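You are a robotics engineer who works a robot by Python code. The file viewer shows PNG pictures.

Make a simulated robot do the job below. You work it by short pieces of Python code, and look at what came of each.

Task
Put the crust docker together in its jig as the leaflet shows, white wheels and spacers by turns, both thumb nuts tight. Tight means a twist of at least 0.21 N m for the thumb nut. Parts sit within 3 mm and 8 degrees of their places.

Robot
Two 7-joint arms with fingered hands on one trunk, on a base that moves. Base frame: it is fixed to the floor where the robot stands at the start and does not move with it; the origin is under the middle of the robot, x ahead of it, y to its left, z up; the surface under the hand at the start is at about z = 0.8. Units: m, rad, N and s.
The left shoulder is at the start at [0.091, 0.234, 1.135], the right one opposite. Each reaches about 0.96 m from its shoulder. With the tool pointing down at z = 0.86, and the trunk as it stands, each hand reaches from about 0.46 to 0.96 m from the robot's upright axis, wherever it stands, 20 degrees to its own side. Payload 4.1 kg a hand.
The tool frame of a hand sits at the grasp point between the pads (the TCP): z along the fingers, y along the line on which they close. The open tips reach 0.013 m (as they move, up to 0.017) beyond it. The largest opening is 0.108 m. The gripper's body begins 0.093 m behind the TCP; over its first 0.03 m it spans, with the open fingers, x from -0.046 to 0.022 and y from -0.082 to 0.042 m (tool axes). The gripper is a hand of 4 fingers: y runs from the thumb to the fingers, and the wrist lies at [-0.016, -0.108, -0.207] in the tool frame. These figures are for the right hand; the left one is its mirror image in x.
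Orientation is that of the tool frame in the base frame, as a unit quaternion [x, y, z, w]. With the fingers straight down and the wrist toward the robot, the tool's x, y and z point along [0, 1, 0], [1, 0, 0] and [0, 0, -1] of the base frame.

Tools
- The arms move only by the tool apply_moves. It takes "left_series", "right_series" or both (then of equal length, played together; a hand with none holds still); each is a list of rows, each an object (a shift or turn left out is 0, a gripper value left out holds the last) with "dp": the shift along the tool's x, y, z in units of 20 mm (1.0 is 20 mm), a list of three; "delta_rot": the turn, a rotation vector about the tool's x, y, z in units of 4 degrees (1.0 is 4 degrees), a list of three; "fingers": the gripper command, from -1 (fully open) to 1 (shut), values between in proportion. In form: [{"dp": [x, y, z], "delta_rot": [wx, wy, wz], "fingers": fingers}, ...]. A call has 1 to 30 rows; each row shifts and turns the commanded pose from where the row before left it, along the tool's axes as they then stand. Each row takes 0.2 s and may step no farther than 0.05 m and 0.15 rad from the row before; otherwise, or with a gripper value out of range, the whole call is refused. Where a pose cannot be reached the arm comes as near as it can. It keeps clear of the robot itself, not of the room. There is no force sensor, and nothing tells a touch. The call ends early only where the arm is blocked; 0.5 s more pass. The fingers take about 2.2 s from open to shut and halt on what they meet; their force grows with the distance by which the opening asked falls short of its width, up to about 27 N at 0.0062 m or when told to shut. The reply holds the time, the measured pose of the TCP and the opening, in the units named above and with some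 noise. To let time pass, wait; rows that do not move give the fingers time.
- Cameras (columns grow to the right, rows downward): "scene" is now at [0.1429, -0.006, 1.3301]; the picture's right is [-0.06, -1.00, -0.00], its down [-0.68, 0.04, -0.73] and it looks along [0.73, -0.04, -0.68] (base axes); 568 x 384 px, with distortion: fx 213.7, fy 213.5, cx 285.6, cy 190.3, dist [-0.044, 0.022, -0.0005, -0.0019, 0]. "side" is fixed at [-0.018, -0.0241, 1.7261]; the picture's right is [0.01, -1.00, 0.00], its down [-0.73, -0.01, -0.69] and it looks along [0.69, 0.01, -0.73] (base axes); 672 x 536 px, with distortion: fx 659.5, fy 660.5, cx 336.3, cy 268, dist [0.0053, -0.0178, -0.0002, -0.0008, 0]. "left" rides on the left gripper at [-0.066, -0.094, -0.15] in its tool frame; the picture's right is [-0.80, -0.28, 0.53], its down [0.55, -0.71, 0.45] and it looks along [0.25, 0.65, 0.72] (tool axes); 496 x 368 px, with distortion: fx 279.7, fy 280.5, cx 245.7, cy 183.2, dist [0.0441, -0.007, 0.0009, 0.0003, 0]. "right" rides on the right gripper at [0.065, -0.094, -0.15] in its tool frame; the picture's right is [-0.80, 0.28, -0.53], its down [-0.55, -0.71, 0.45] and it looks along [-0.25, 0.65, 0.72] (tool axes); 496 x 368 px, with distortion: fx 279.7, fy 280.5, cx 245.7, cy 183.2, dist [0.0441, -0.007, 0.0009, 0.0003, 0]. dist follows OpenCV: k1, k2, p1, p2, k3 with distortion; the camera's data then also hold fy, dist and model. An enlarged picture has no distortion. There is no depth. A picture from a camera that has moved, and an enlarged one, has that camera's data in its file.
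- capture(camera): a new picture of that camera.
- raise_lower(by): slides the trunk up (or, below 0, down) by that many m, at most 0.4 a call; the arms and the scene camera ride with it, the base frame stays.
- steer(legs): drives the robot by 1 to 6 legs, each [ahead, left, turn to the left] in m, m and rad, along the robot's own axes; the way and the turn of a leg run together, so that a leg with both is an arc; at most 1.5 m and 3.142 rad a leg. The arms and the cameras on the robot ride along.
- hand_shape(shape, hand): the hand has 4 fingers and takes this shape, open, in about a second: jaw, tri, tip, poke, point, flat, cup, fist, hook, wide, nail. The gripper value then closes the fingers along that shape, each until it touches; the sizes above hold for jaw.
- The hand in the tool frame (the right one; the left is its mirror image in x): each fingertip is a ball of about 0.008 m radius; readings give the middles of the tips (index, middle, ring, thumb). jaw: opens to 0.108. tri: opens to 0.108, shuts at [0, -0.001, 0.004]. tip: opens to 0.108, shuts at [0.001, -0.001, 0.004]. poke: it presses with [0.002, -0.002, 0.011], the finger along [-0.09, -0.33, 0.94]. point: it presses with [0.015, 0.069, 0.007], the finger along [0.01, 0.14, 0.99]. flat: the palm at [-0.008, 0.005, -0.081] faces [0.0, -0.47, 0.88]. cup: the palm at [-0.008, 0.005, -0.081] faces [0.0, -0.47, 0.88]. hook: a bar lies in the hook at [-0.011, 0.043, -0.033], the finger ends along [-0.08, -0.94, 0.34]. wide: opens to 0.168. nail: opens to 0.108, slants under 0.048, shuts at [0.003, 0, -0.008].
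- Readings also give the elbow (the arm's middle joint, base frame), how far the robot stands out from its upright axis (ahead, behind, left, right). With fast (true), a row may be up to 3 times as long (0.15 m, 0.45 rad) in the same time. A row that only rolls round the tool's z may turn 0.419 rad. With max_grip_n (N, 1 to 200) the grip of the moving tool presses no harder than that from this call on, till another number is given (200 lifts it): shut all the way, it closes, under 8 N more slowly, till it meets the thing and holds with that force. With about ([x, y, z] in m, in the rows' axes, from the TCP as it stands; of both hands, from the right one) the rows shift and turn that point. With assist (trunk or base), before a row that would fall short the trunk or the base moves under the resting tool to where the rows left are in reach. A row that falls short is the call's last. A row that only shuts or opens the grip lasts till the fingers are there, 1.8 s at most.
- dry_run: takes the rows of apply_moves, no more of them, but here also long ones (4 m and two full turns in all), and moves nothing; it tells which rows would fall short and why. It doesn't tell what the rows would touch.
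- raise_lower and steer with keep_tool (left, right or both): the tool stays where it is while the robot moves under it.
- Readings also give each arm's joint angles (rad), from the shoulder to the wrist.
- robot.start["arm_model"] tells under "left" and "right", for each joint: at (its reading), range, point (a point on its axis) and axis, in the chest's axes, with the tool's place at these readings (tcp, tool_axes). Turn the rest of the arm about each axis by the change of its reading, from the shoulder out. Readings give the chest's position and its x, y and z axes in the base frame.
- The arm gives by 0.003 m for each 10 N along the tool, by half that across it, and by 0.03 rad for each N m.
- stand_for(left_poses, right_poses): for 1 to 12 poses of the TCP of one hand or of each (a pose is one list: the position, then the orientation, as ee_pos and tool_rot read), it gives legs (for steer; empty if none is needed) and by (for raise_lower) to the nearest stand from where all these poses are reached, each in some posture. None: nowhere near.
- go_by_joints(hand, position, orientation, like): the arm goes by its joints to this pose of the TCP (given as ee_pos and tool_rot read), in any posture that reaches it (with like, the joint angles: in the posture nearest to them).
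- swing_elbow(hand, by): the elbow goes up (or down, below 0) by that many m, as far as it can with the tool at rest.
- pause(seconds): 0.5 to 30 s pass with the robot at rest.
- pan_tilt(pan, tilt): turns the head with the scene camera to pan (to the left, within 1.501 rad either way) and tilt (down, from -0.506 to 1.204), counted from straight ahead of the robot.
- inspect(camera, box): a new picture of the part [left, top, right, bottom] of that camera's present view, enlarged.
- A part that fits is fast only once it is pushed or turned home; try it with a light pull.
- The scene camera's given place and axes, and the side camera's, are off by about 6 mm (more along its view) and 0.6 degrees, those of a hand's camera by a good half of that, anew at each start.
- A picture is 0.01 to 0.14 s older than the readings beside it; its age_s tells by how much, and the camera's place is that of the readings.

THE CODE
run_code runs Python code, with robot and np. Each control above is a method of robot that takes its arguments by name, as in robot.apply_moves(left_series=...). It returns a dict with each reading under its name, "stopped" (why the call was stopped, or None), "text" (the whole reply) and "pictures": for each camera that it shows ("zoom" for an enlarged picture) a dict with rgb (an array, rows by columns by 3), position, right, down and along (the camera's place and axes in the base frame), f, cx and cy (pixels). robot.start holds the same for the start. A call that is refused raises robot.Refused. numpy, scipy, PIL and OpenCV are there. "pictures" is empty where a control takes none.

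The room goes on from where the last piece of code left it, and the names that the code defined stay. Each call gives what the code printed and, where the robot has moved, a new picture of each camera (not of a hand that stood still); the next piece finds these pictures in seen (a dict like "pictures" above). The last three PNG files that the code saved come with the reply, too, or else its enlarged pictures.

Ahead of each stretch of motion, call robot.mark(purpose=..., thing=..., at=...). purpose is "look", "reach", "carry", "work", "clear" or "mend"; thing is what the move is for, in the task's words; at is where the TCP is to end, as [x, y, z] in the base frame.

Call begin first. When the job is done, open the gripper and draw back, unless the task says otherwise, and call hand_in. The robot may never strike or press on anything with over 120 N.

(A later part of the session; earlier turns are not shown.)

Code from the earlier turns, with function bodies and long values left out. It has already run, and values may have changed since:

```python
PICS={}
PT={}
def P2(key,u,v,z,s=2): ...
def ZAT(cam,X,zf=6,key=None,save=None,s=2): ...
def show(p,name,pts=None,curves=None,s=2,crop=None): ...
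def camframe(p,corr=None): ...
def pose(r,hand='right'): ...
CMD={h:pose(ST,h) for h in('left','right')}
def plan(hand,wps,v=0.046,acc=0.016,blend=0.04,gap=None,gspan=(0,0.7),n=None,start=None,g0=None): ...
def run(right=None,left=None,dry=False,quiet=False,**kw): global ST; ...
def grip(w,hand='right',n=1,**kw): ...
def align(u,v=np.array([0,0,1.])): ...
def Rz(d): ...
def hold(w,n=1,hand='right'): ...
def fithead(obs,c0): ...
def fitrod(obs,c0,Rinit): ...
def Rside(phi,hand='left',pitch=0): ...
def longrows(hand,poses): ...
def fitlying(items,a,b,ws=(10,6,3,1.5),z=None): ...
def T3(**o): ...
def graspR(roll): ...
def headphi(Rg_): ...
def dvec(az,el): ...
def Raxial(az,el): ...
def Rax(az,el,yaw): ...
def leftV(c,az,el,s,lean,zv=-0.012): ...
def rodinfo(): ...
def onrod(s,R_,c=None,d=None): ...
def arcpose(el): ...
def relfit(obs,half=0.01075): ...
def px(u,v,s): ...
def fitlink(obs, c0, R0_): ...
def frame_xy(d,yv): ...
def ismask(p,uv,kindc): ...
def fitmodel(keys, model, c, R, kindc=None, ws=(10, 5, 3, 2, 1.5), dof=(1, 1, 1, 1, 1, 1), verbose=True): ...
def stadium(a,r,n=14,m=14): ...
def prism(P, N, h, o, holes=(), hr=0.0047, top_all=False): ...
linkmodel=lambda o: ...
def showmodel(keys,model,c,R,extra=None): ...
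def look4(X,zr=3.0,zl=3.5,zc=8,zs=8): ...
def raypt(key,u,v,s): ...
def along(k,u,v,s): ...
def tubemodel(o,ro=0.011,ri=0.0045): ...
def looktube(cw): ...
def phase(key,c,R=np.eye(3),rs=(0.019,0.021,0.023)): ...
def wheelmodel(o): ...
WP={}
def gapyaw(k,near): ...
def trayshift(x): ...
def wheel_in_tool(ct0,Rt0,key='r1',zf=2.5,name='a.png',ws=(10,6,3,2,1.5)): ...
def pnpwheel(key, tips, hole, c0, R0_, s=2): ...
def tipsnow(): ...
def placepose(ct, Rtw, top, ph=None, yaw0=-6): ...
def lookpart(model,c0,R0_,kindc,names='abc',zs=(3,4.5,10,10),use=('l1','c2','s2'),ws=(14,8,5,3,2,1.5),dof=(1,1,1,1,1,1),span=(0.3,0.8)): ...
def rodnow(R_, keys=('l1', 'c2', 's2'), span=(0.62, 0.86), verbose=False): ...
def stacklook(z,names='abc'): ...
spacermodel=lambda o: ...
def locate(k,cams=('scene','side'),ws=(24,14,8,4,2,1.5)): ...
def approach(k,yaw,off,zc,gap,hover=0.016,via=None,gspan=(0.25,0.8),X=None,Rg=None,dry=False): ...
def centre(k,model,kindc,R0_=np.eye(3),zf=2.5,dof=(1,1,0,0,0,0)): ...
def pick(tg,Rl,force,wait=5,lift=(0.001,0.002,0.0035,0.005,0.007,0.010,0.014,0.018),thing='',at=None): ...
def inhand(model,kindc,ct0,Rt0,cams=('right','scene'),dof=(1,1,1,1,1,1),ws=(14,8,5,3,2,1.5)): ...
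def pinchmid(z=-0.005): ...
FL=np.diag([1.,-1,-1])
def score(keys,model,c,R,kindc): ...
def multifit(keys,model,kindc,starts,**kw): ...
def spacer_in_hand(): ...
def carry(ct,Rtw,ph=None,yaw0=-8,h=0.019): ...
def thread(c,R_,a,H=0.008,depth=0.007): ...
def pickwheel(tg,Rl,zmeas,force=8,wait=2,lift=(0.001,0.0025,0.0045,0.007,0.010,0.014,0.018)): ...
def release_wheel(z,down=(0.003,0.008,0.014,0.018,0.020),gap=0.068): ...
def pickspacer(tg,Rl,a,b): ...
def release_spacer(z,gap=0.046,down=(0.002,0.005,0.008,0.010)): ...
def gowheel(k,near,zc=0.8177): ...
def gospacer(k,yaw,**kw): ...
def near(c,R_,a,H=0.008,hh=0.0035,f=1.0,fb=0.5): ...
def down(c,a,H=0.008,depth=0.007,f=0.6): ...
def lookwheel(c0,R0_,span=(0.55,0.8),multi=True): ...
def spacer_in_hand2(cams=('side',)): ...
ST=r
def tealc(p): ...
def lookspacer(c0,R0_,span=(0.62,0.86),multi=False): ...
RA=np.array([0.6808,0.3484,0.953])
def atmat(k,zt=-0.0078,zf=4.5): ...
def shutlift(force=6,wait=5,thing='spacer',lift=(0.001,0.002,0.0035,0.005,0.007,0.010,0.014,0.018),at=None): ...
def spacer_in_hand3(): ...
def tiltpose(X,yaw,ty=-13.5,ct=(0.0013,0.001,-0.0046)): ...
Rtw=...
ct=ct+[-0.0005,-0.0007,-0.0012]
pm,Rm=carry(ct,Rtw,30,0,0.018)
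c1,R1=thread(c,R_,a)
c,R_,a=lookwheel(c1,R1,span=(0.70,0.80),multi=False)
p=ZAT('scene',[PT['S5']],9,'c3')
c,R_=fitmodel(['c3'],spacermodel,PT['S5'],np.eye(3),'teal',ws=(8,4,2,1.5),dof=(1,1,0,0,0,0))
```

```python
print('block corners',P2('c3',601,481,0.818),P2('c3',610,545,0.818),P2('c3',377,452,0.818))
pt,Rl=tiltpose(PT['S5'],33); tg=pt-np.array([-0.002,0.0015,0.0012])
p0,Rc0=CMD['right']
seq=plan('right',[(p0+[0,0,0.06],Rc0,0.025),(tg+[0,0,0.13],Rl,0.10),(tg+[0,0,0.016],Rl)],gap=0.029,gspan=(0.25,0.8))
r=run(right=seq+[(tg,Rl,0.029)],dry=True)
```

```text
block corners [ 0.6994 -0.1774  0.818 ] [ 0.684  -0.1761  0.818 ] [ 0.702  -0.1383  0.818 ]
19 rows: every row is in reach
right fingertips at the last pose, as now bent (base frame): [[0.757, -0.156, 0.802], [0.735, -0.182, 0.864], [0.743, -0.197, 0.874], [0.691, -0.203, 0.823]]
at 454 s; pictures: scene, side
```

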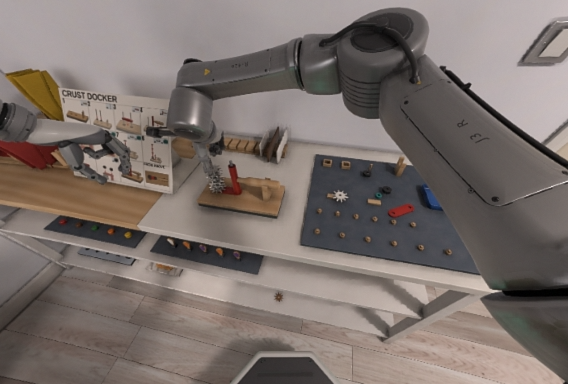

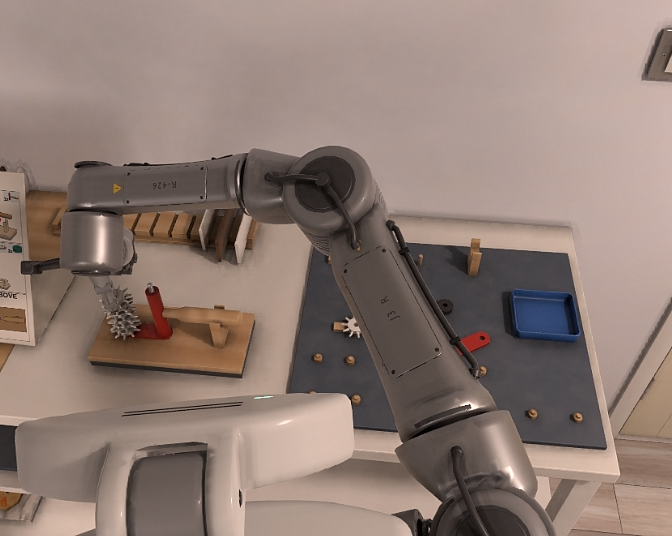

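```python
robot.mark(purpose='mend',thing='spacer',at=[float(x) for x in pt])
r=run(right=seq); print(r['right_fingertips'])
def checkline(key='r1',name='a.png'):
    pm,Rm=pose(ST); p=PICS[key]; o=camframe(p)[0]; print('cam in tool',(Rm.T@(o-pm)*1000).round(1))
    f=np.array(ST['right_fingertips']); circ=[]
    for i in(0,3):
        C=pm+Rm@f[i]; d=(C-o)/np.linalg.norm(C-o); u=np.cross(d,[0,0,1.]); u/=np.linalg.norm(u); v=np.cross(d,u); th=np.linspace(0,2*np.pi,48,endpoint=False)
        circ.append(C+0.008*(np.cos(th)[:,None]*u+np.sin(th)[:,None]*v))
    line=np.array([pm+Rm@np.array([0.0015,y,-0.0045-0.24*y]) for y in np.linspace(-0.012,0.012,13)])
    show(p,name,None,circ+[line])
a,b=centre('S5',spacermodel,'teal',zf=3.5); pm,Rm=pose(ST); print('world offset by hand cam',((Rm@a)*1000).round(1),'FK',((Rm@b)*1000).round(1),'wanted',((Rl@np.array([0.0013,0.001,-0.0046]))*1000).round(1))
ZAT('side',[PT['S5']+[0,0,0.008]],9,'hside','b.png',1)
```

```text
right t 458.4 pos [ 0.724  -0.1791  0.829 ] err mm [-1.3  0.7  0.6] rot err [-0.07  0.04  0.11] yaw 33.1 gap 0.0297 q [1.161, 1.281, -1.297, 1.607, -1.6, 0.932, -3.009] 
[[0.0016, 0.0218, -0.0074], [-0.0093, -0.0037, -0.0506], [-0.0262, -0.0073, -0.0602], [0.0004, -0.0231, -0.009]]
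c [ 0.7239 -0.1758  0.8178] n [('right', 83)] med res 0.19
in tool by hand cam [ 2.8  4.3 10.5] by FK [ 2.3  4.5 10.4]
world offset by hand cam [ -0.1   3.3 -11.2] FK [  0.3   3.  -11.2] wanted [1.  2.2 4.2]
at 458 s; pictures: scene, right, side, a.png, b.png
```

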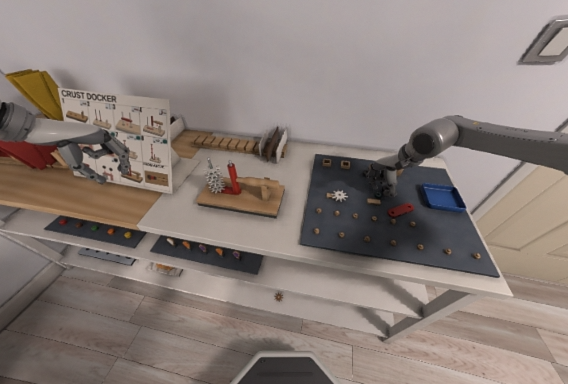

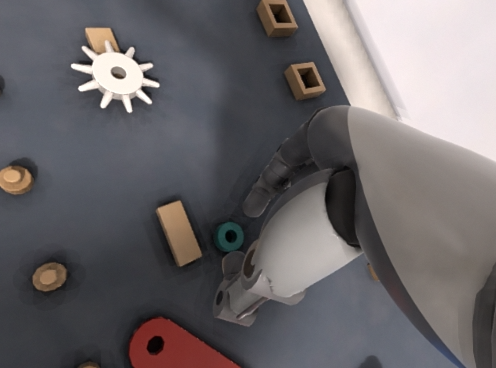

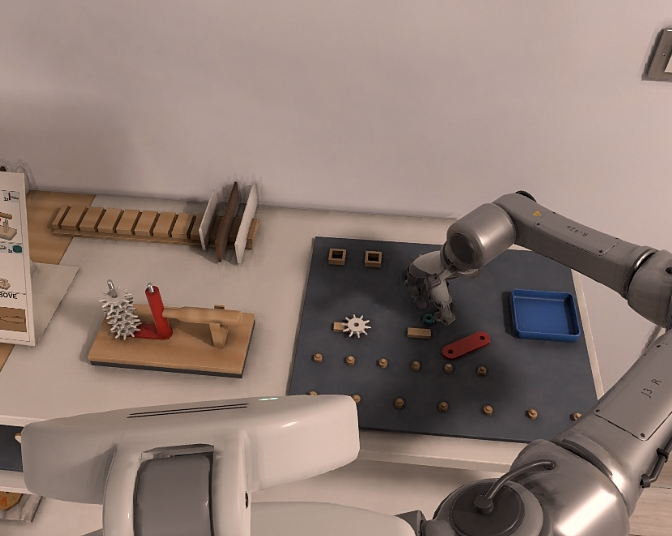

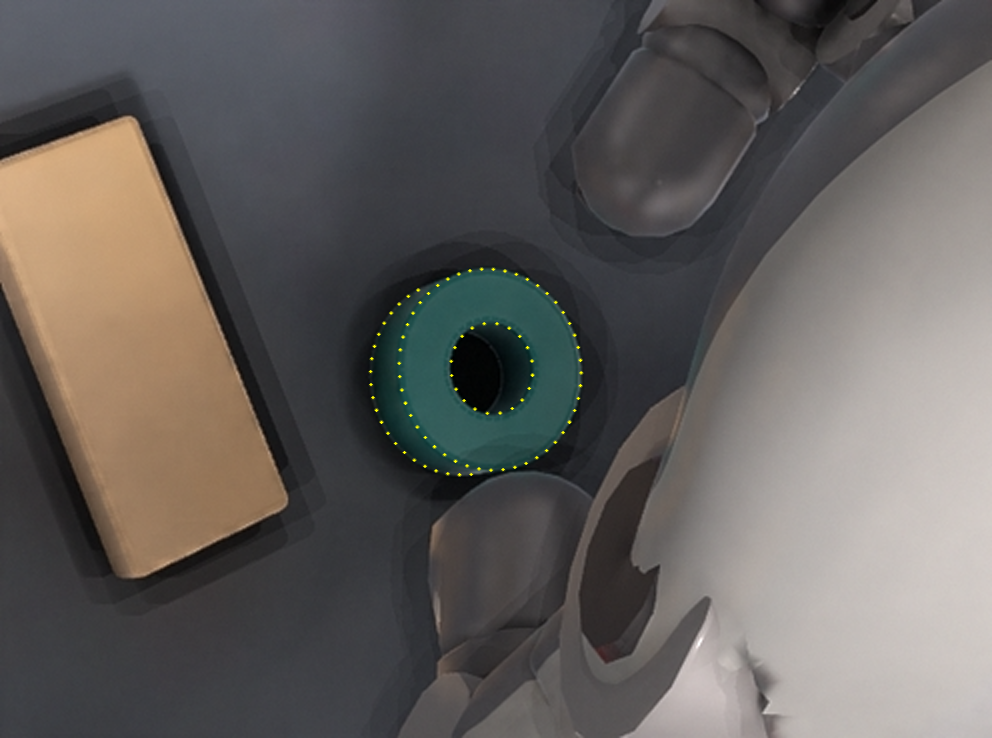

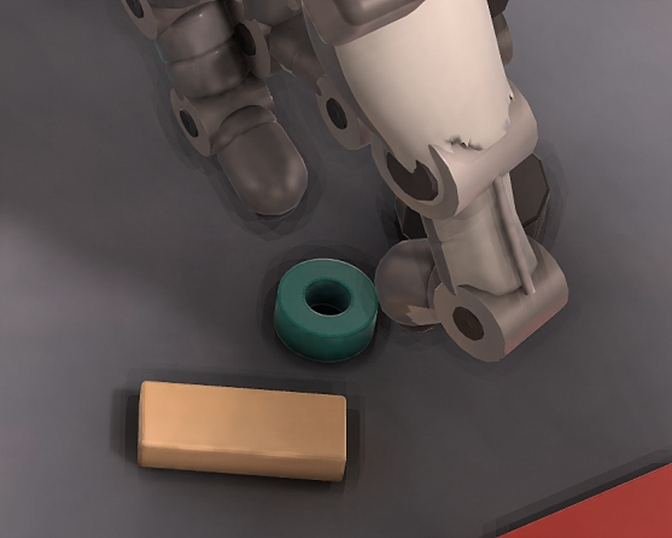

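```python
tg=tg+[-0.0004,0.0005,0.0002]
r=run(right=plan('right',[(tg,Rl)],v=0.006,acc=0.004)); print(r['right_fingertips'])
a,b=centre('S5',spacermodel,'teal',zf=4.5); checkline()
ZAT('side',[PT['S5']],14,'hside','b.png',1)
```

```text
right t 459.7 pos [ 0.723  -0.1761  0.8138] err mm [-1.9  3.2  1.2] rot err [ 0.03 -0.02  0.1 ] yaw 33.1 gap 0.0302 q [1.145, 1.265, -1.318, 1.599, -1.618, 0.901, -3.004] 
[[0.0018, 0.0218, -0.0083], [-0.0093, -0.0037, -0.0506], [-0.0262, -0.0073, -0.0602], [0.0004, -0.0231, -0.009]]
c [ 0.7257 -0.1755  0.8178] n [('right', 77)] med res 0.25
in tool by hand cam [-1.   1.6 -4.5] by FK [-0.7  0.2 -4.1]
cam in tool [  62.3  -92.7 -155.7]
at 460 s; pictures: scene, right, side, a.png, b.png
```

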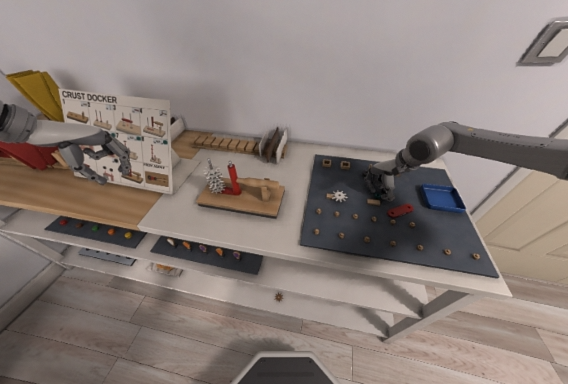

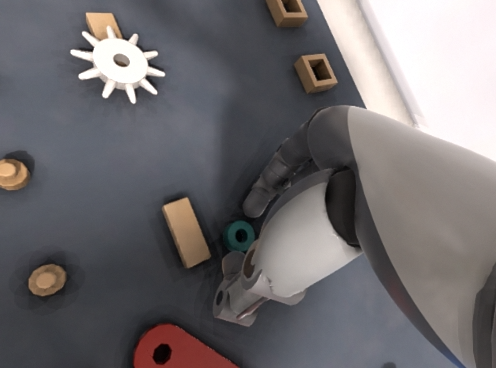

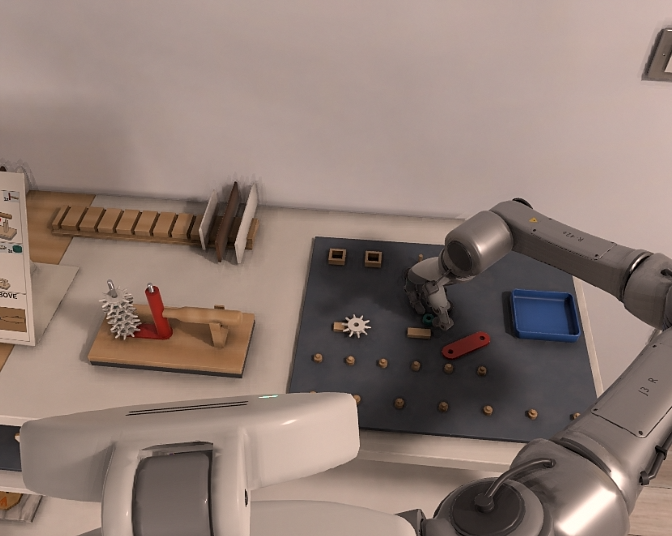

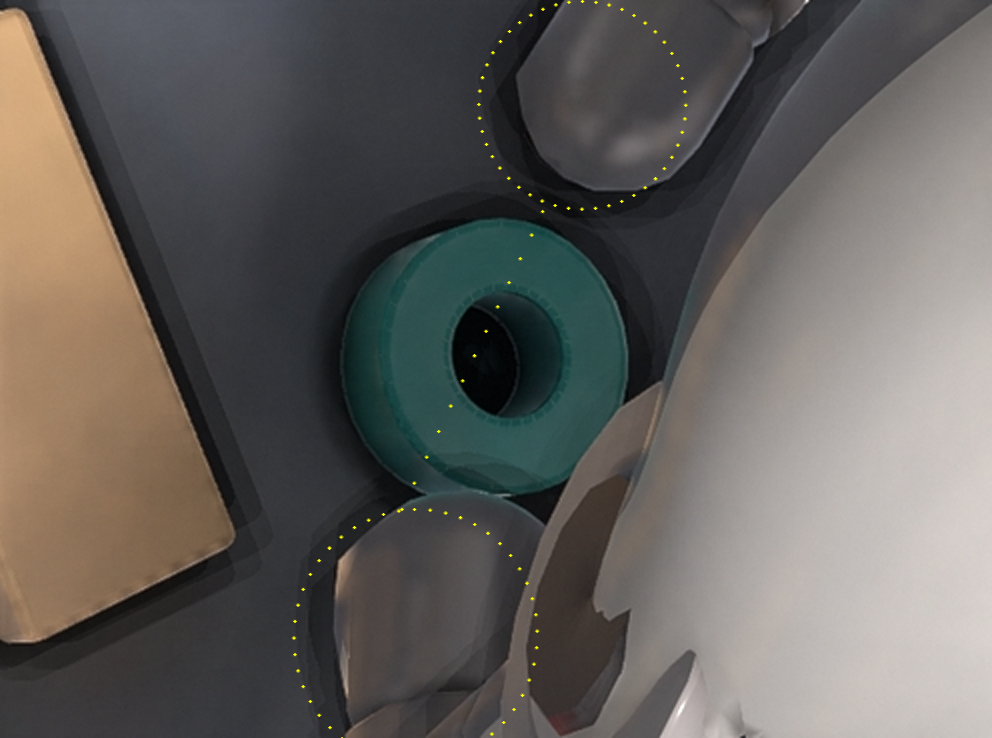

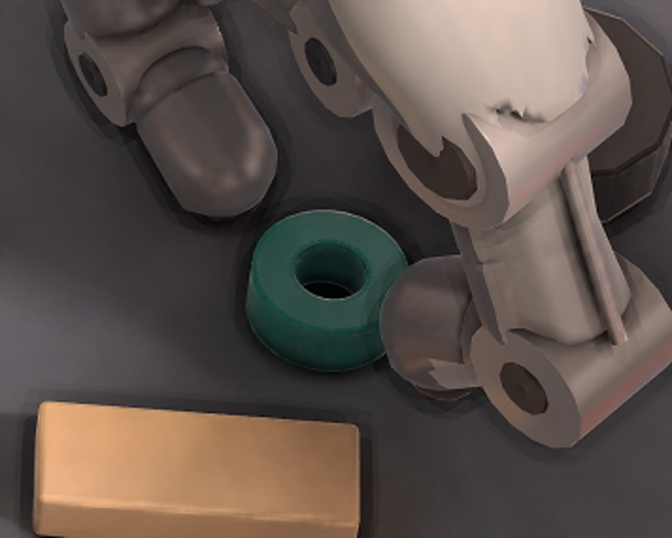

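```python
p0,Rc0=CMD['right']; run(right=[(p0+Rc0@np.array([-0.0009,0,0]),Rc0,0.029)])
shutlift(lift=(0.001,0.002,0.003,0.004,0.0055,0.007,0.010))
pm,Rm=pose(ST); ZAT('side',[pm],14,'hside','b.png',1); ct,Rtw=spacer_in_hand3()
```

```text
right t 459.9 pos [ 0.723  -0.1762  0.8138] err mm [-2.4  3.9  1.2] rot err [ 0.03 -0.02  0.1 ] yaw 33.1 gap 0.03 q [1.145, 1.265, -1.316, 1.599, -1.618, 0.899, -3.004] 
right t 462.2 pos [ 0.723  -0.1786  0.8157] err mm [-2.4  1.5  3.1] rot err [-0.07  0.04  0.11] yaw 33.1 gap 0.0125 q [1.145, 1.265, -1.316, 1.597, -1.616, 0.901, -3.007] 
[[0.0035, 0.0137, -0.0081], [-0.0089, -0.0035, -0.062], [-0.0267, -0.0061, -0.0701], [0.0011, -0.0134, -0.0088]]
right t 464.0 pos [ 0.7248 -0.1782  0.8257] err mm [-0.6  1.9  3.1] rot err [-0.07  0.03  0.01] yaw 33.0 gap 0.0125 q [1.157, 1.274, -1.309, 1.604, -1.606, 0.916, -3.007] 
[[0.0035, 0.0137, -0.0081], [-0.0091, -0.0026, -0.0621], [-0.0266, -0.0051, -0.0713], [0.0011, -0.0134, -0.0088]]
score 34.0
in tool mm [ 2.6  0.  -3. ] normal deg [ -0.1 -13.7] pinch mid [ 2.3  0.7 -3. ]
at 464 s; pictures: scene, right, side, b.png, a.png
```

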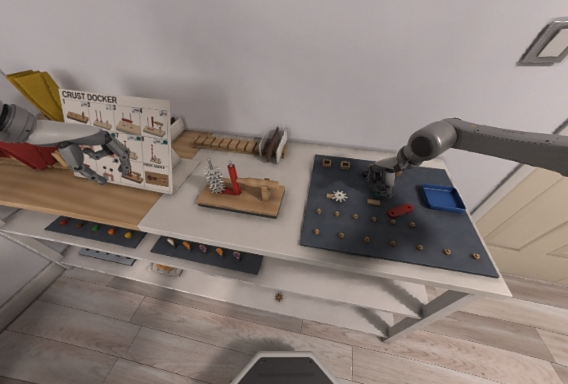

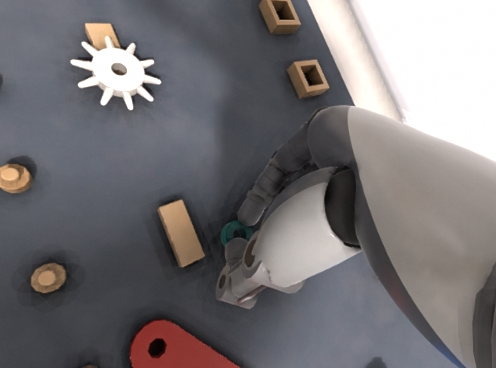

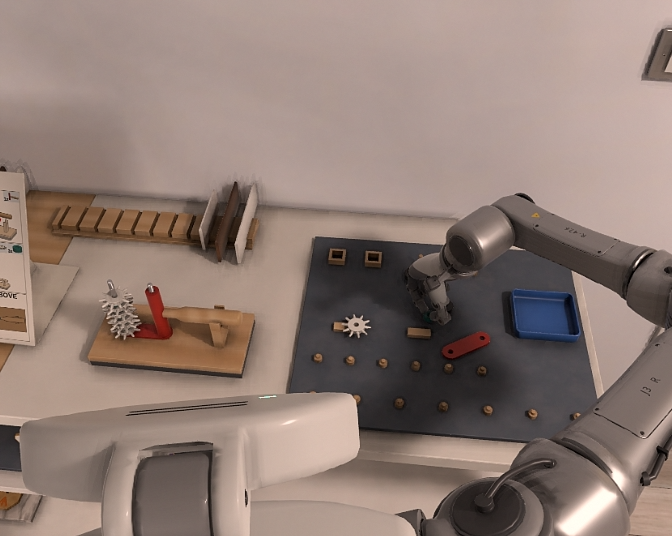

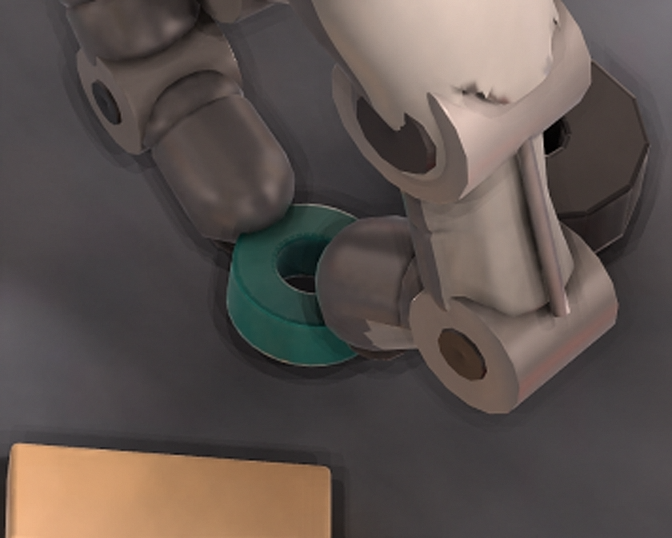

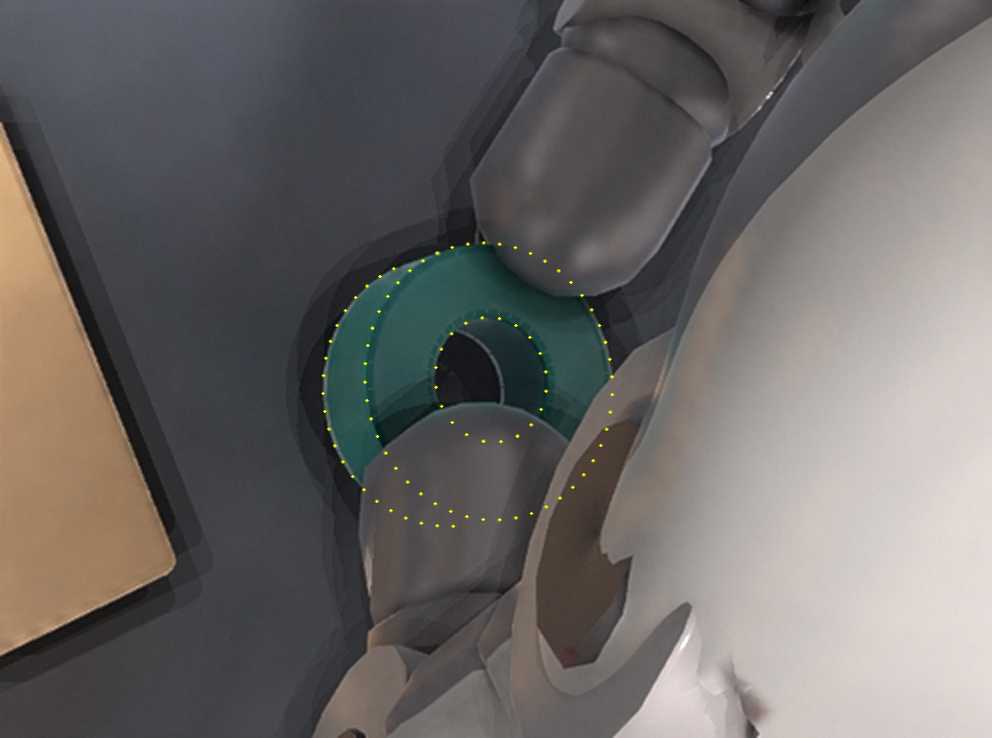

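```python
ct=np.array([0.0028,0.0003,-0.004]); n=np.array([0.0,-0.24,-0.97]); Rtw=align(np.array([0,0,-1.]),n/np.linalg.norm(n))@FL
tgc,Rt=placepose(ct,Rtw,RA+[0,0,0.018],None,-6)
p0,Rc0=CMD['right']
seq=plan('right',[(p0+[0,0.03,0.125],Rz(-8)@Rc0,0.09),(tgc+[0,0,0.026],Rt,0.03),(tgc,Rt)],v=0.043,acc=0.009)
r=run(right=seq); print(r['right_fingertips']); pm,Rm=pose(ST)
c,R_,a=lookspacer(pm+Rm@ct,Rm@Rtw,span=(0.75,0.86),multi=True)
```

```text
right t 469.2 pos [0.6796 0.3457 0.9669] err mm [-1.  2.  1.] rot err [-0.41 -0.05  0.01] yaw -6.1 gap 0.0122 q [1.824, 0.091, -1.344, 0.838, -1.758, 1.501, -1.803] 
[[0.0035, 0.0137, -0.0081], [-0.0091, -0.0025, -0.0625], [-0.0276, -0.0041, -0.0712], [0.0011, -0.0134, -0.0088]]
score 64.7
rod [0.6811 0.3485 0.953 ] bottom-rod [ 0.  -0.7  9. ] tilt [1.1 0.7] in tool [ 2.4  0.6 -3.4]
at 469 s; pictures: scene, right, side, a.png, b.png, c.png
```

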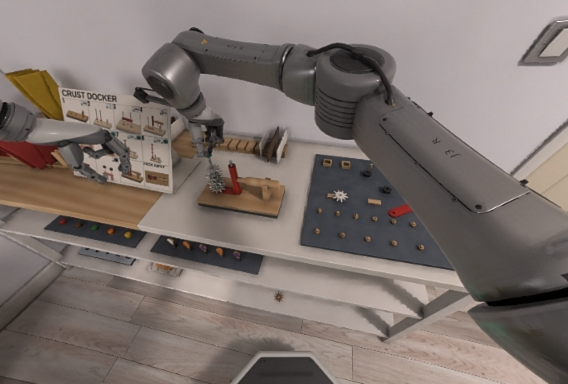

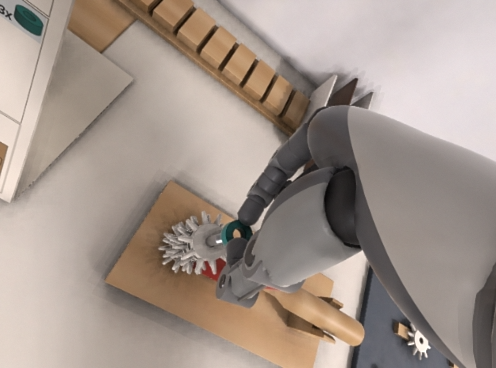

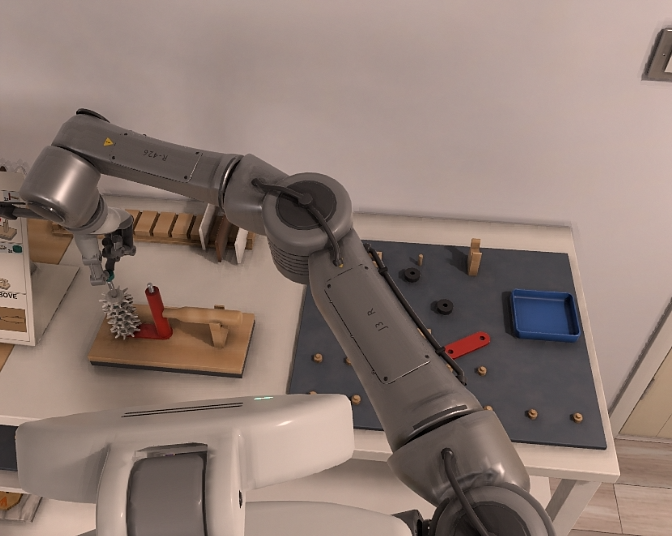

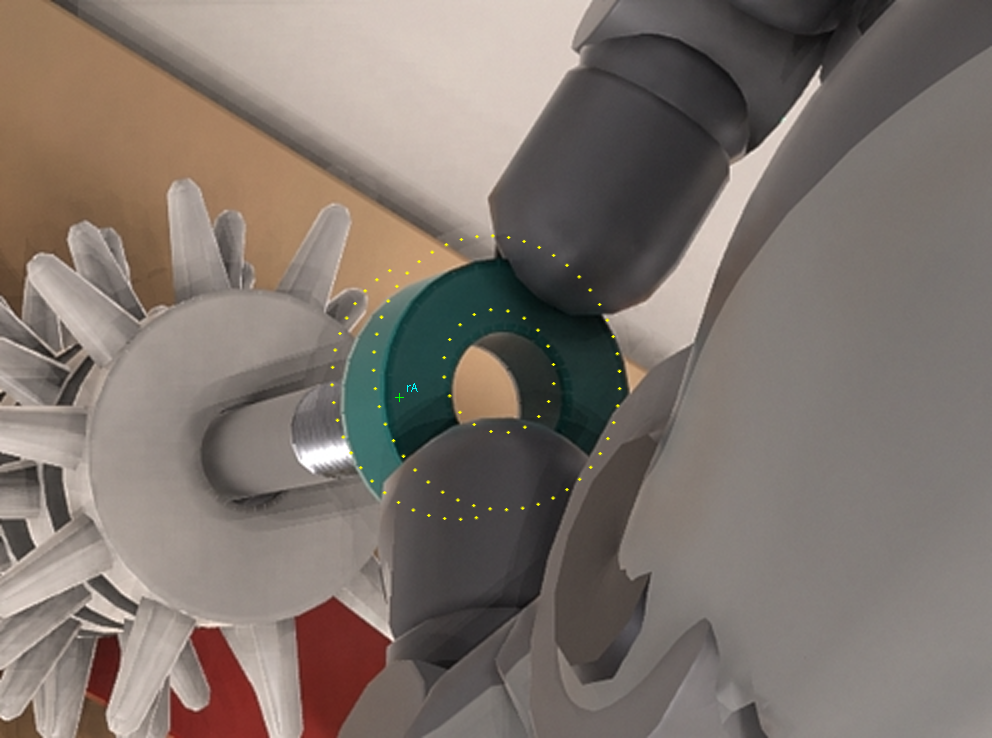

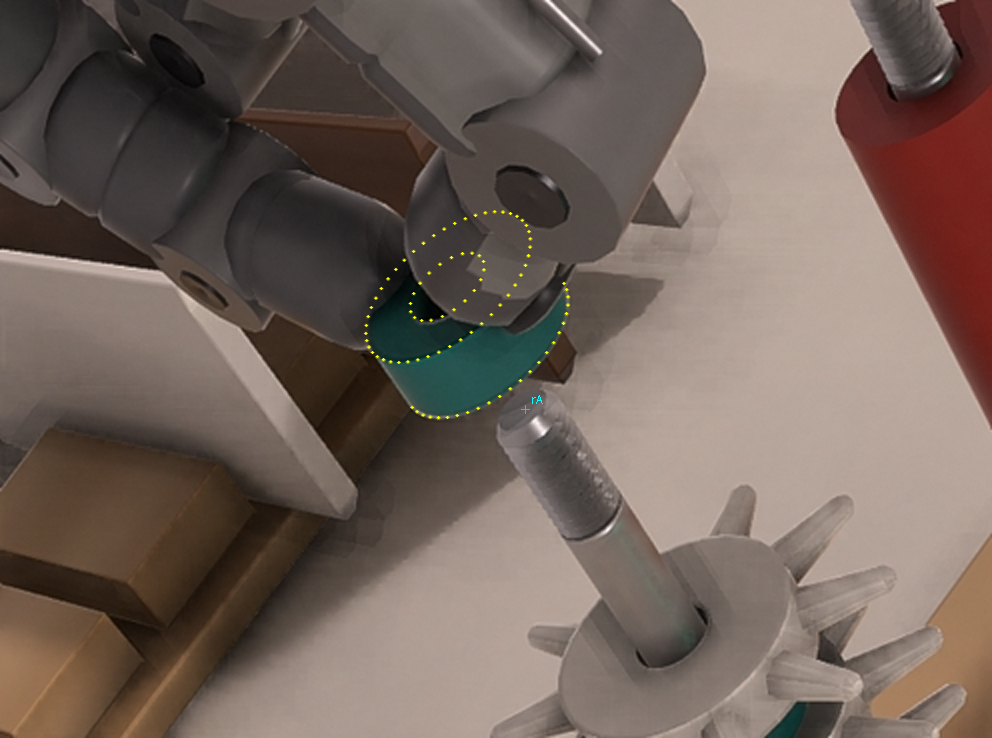

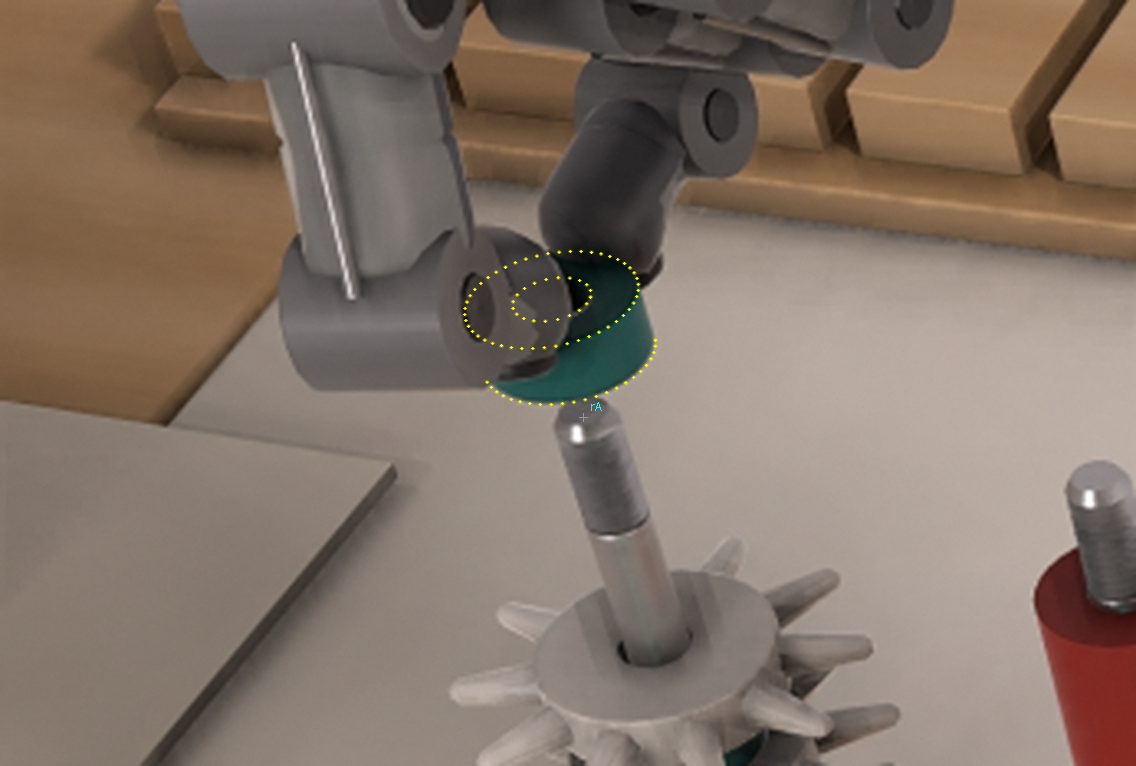

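```python
c1,R1=thread(c,R_,a)
c,R_,a=lookspacer(c1,R1,span=(0.75,0.84))
```

```text
right t 471.3 pos [0.679  0.3462 0.9501] err mm [-1.5  1.8  0.3] rot err [-0.4   0.14 -0.01] yaw -5.9 gap 0.0121 q [1.805, 0.093, -1.36, 0.866, -1.778, 1.471, -1.77] 
[[0.0035, 0.0137, -0.0081], [-0.0091, -0.0025, -0.0625], [-0.0276, -0.0041, -0.0712], [0.0011, -0.0134, -0.0088]]
score 68.0
rod [0.681  0.3486 0.953 ] bottom-rod [ 0.7  0.2 -7.2] tilt [0.3 0.7] in tool [ 3.   1.6 -4.2]
at 471 s; pictures: scene, right, side, a.png, b.png, c.png
```

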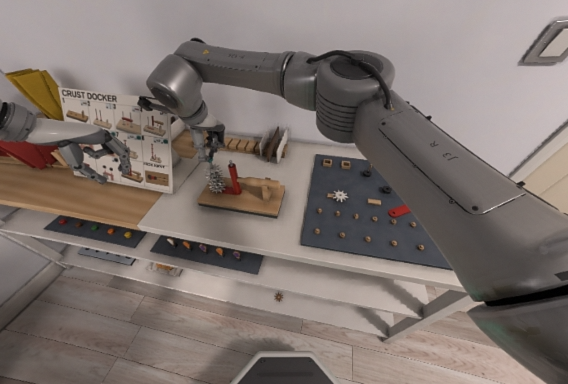

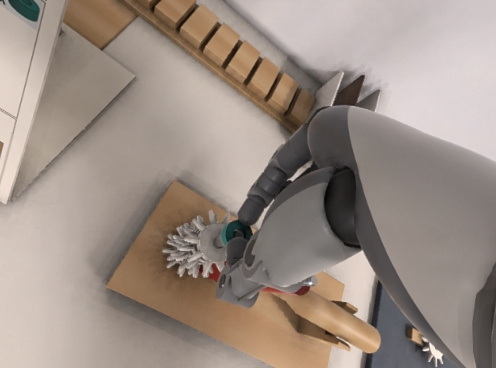

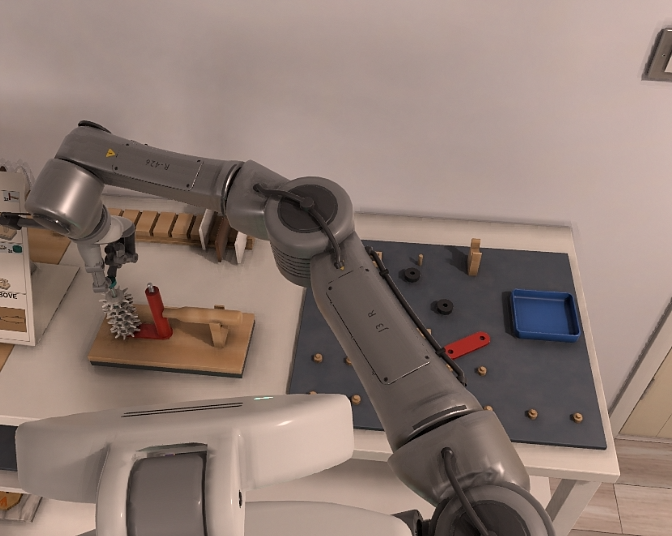

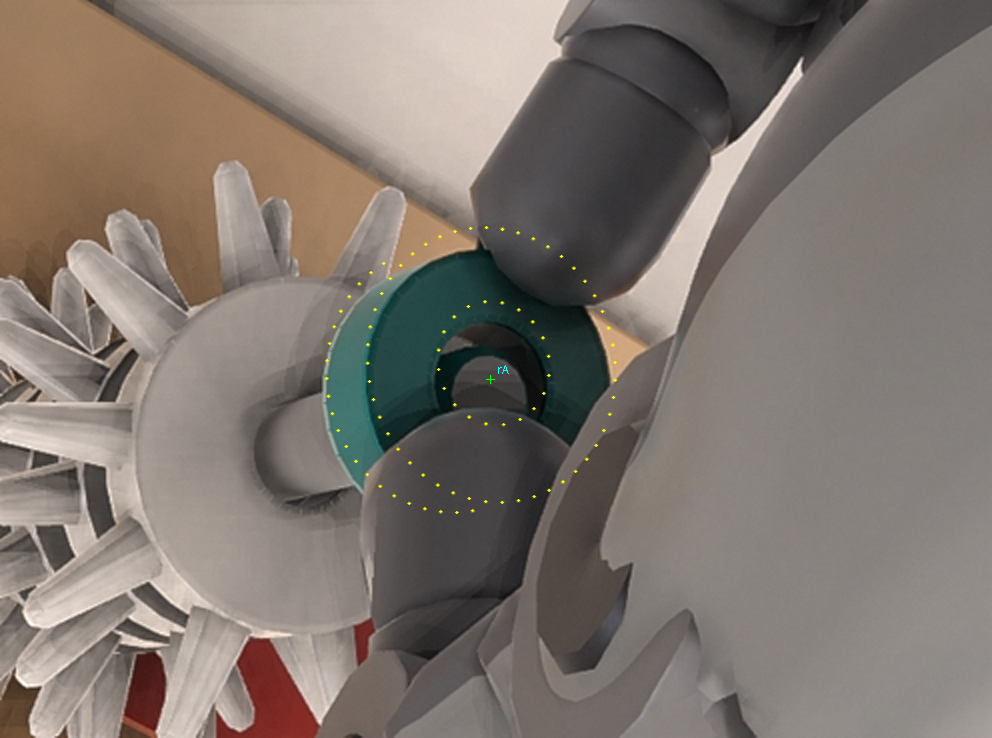

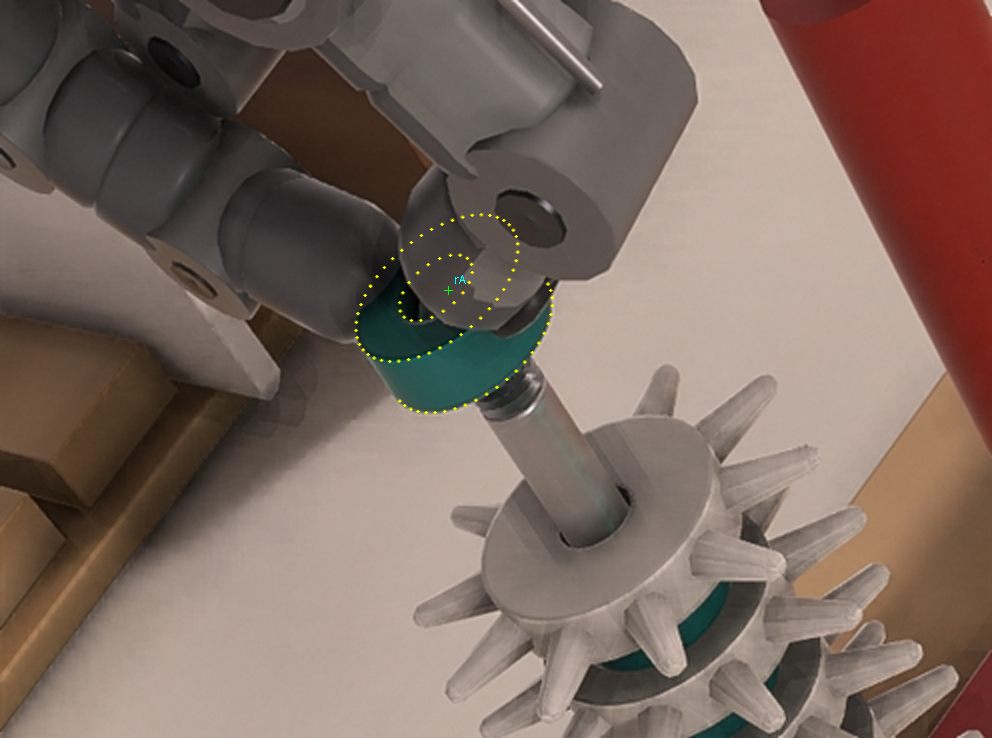

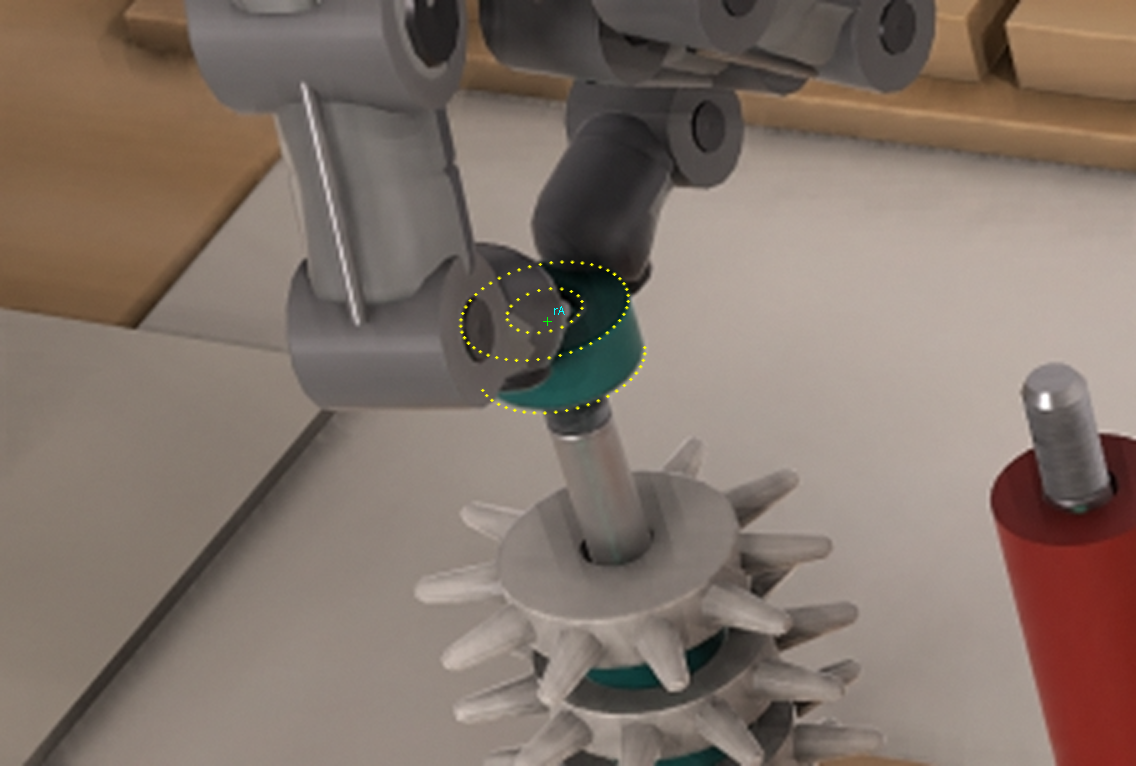

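```python
CMD['right']=(CMD['right'][0],CMD['right'][1])
p0,Rc0=CMD['right']
r=run(right=[(p0+[-0.0005,0,-d],Rc0,0.0) for d in(0.002,0.0045,0.006,0.007)])
robot.mark(purpose='clear',thing='spacer',at=[float(x) for x in p0+[0,0,-0.007]])
grip(0.046); X=stacklook(0.9255)
c,R_=fitmodel(['l1','c2','s2'],spacermodel,X,np.eye(3),'teal',ws=(8,5,3,2,1.5),dof=(1,1,1,0,0,0))
p=ZAT('scene',[PT['W7']],11,'c3')
c,R_=fitmodel(['c3','sideW7'],wheelmodel,PT['W7'],Rz(WP['W7'][1]),'white',ws=(10,6,3,2,1.5)); print(PT['W7'],np.degrees(R_[:2,2]).round(1),np.degrees(np.arctan2(R_[1,0],R_[0,0])))
show(p,'c.png',None,[c+wheelmodel(R_.T@(camframe(p)[0]-c))[0]@R_.T])
```

```text
right t 472.6 pos [0.6786 0.3466 0.9443] err mm [-1.4  2.2  1.5] rot err [-0.4   0.14 -0.01] yaw -5.9 gap 0.0116 q [1.796, 0.093, -1.367, 0.874, -1.782, 1.464, -1.759] 
right t 474.2 pos [0.6798 0.3463 0.9441] err mm [-0.2  1.9  1.3] rot err [-0.4   0.14 -0.01] yaw -5.9 gap 0.0461 q [1.794, 0.091, -1.367, 0.873, -1.782, 1.463, -1.761] 
[[-0.0004, 0.0296, -0.0075], [-0.009, -0.0042, -0.0505], [-0.027, -0.008, -0.0602], [-0.0015, -0.0311, -0.0085]]
c [0.681  0.3484 0.9255] n [('left', 65), ('scene', 74), ('side', 58)] med res 0.24
c [ 0.7002 -0.0467  0.8271] n [('scene', 138), ('side', 117)] med res 0.22
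[ 0.7008 -0.0467  0.8256] [-0.1  0. ] 9.84657456674354
at 474 s; pictures: scene, right, side, a.png, b.png, c.png
```

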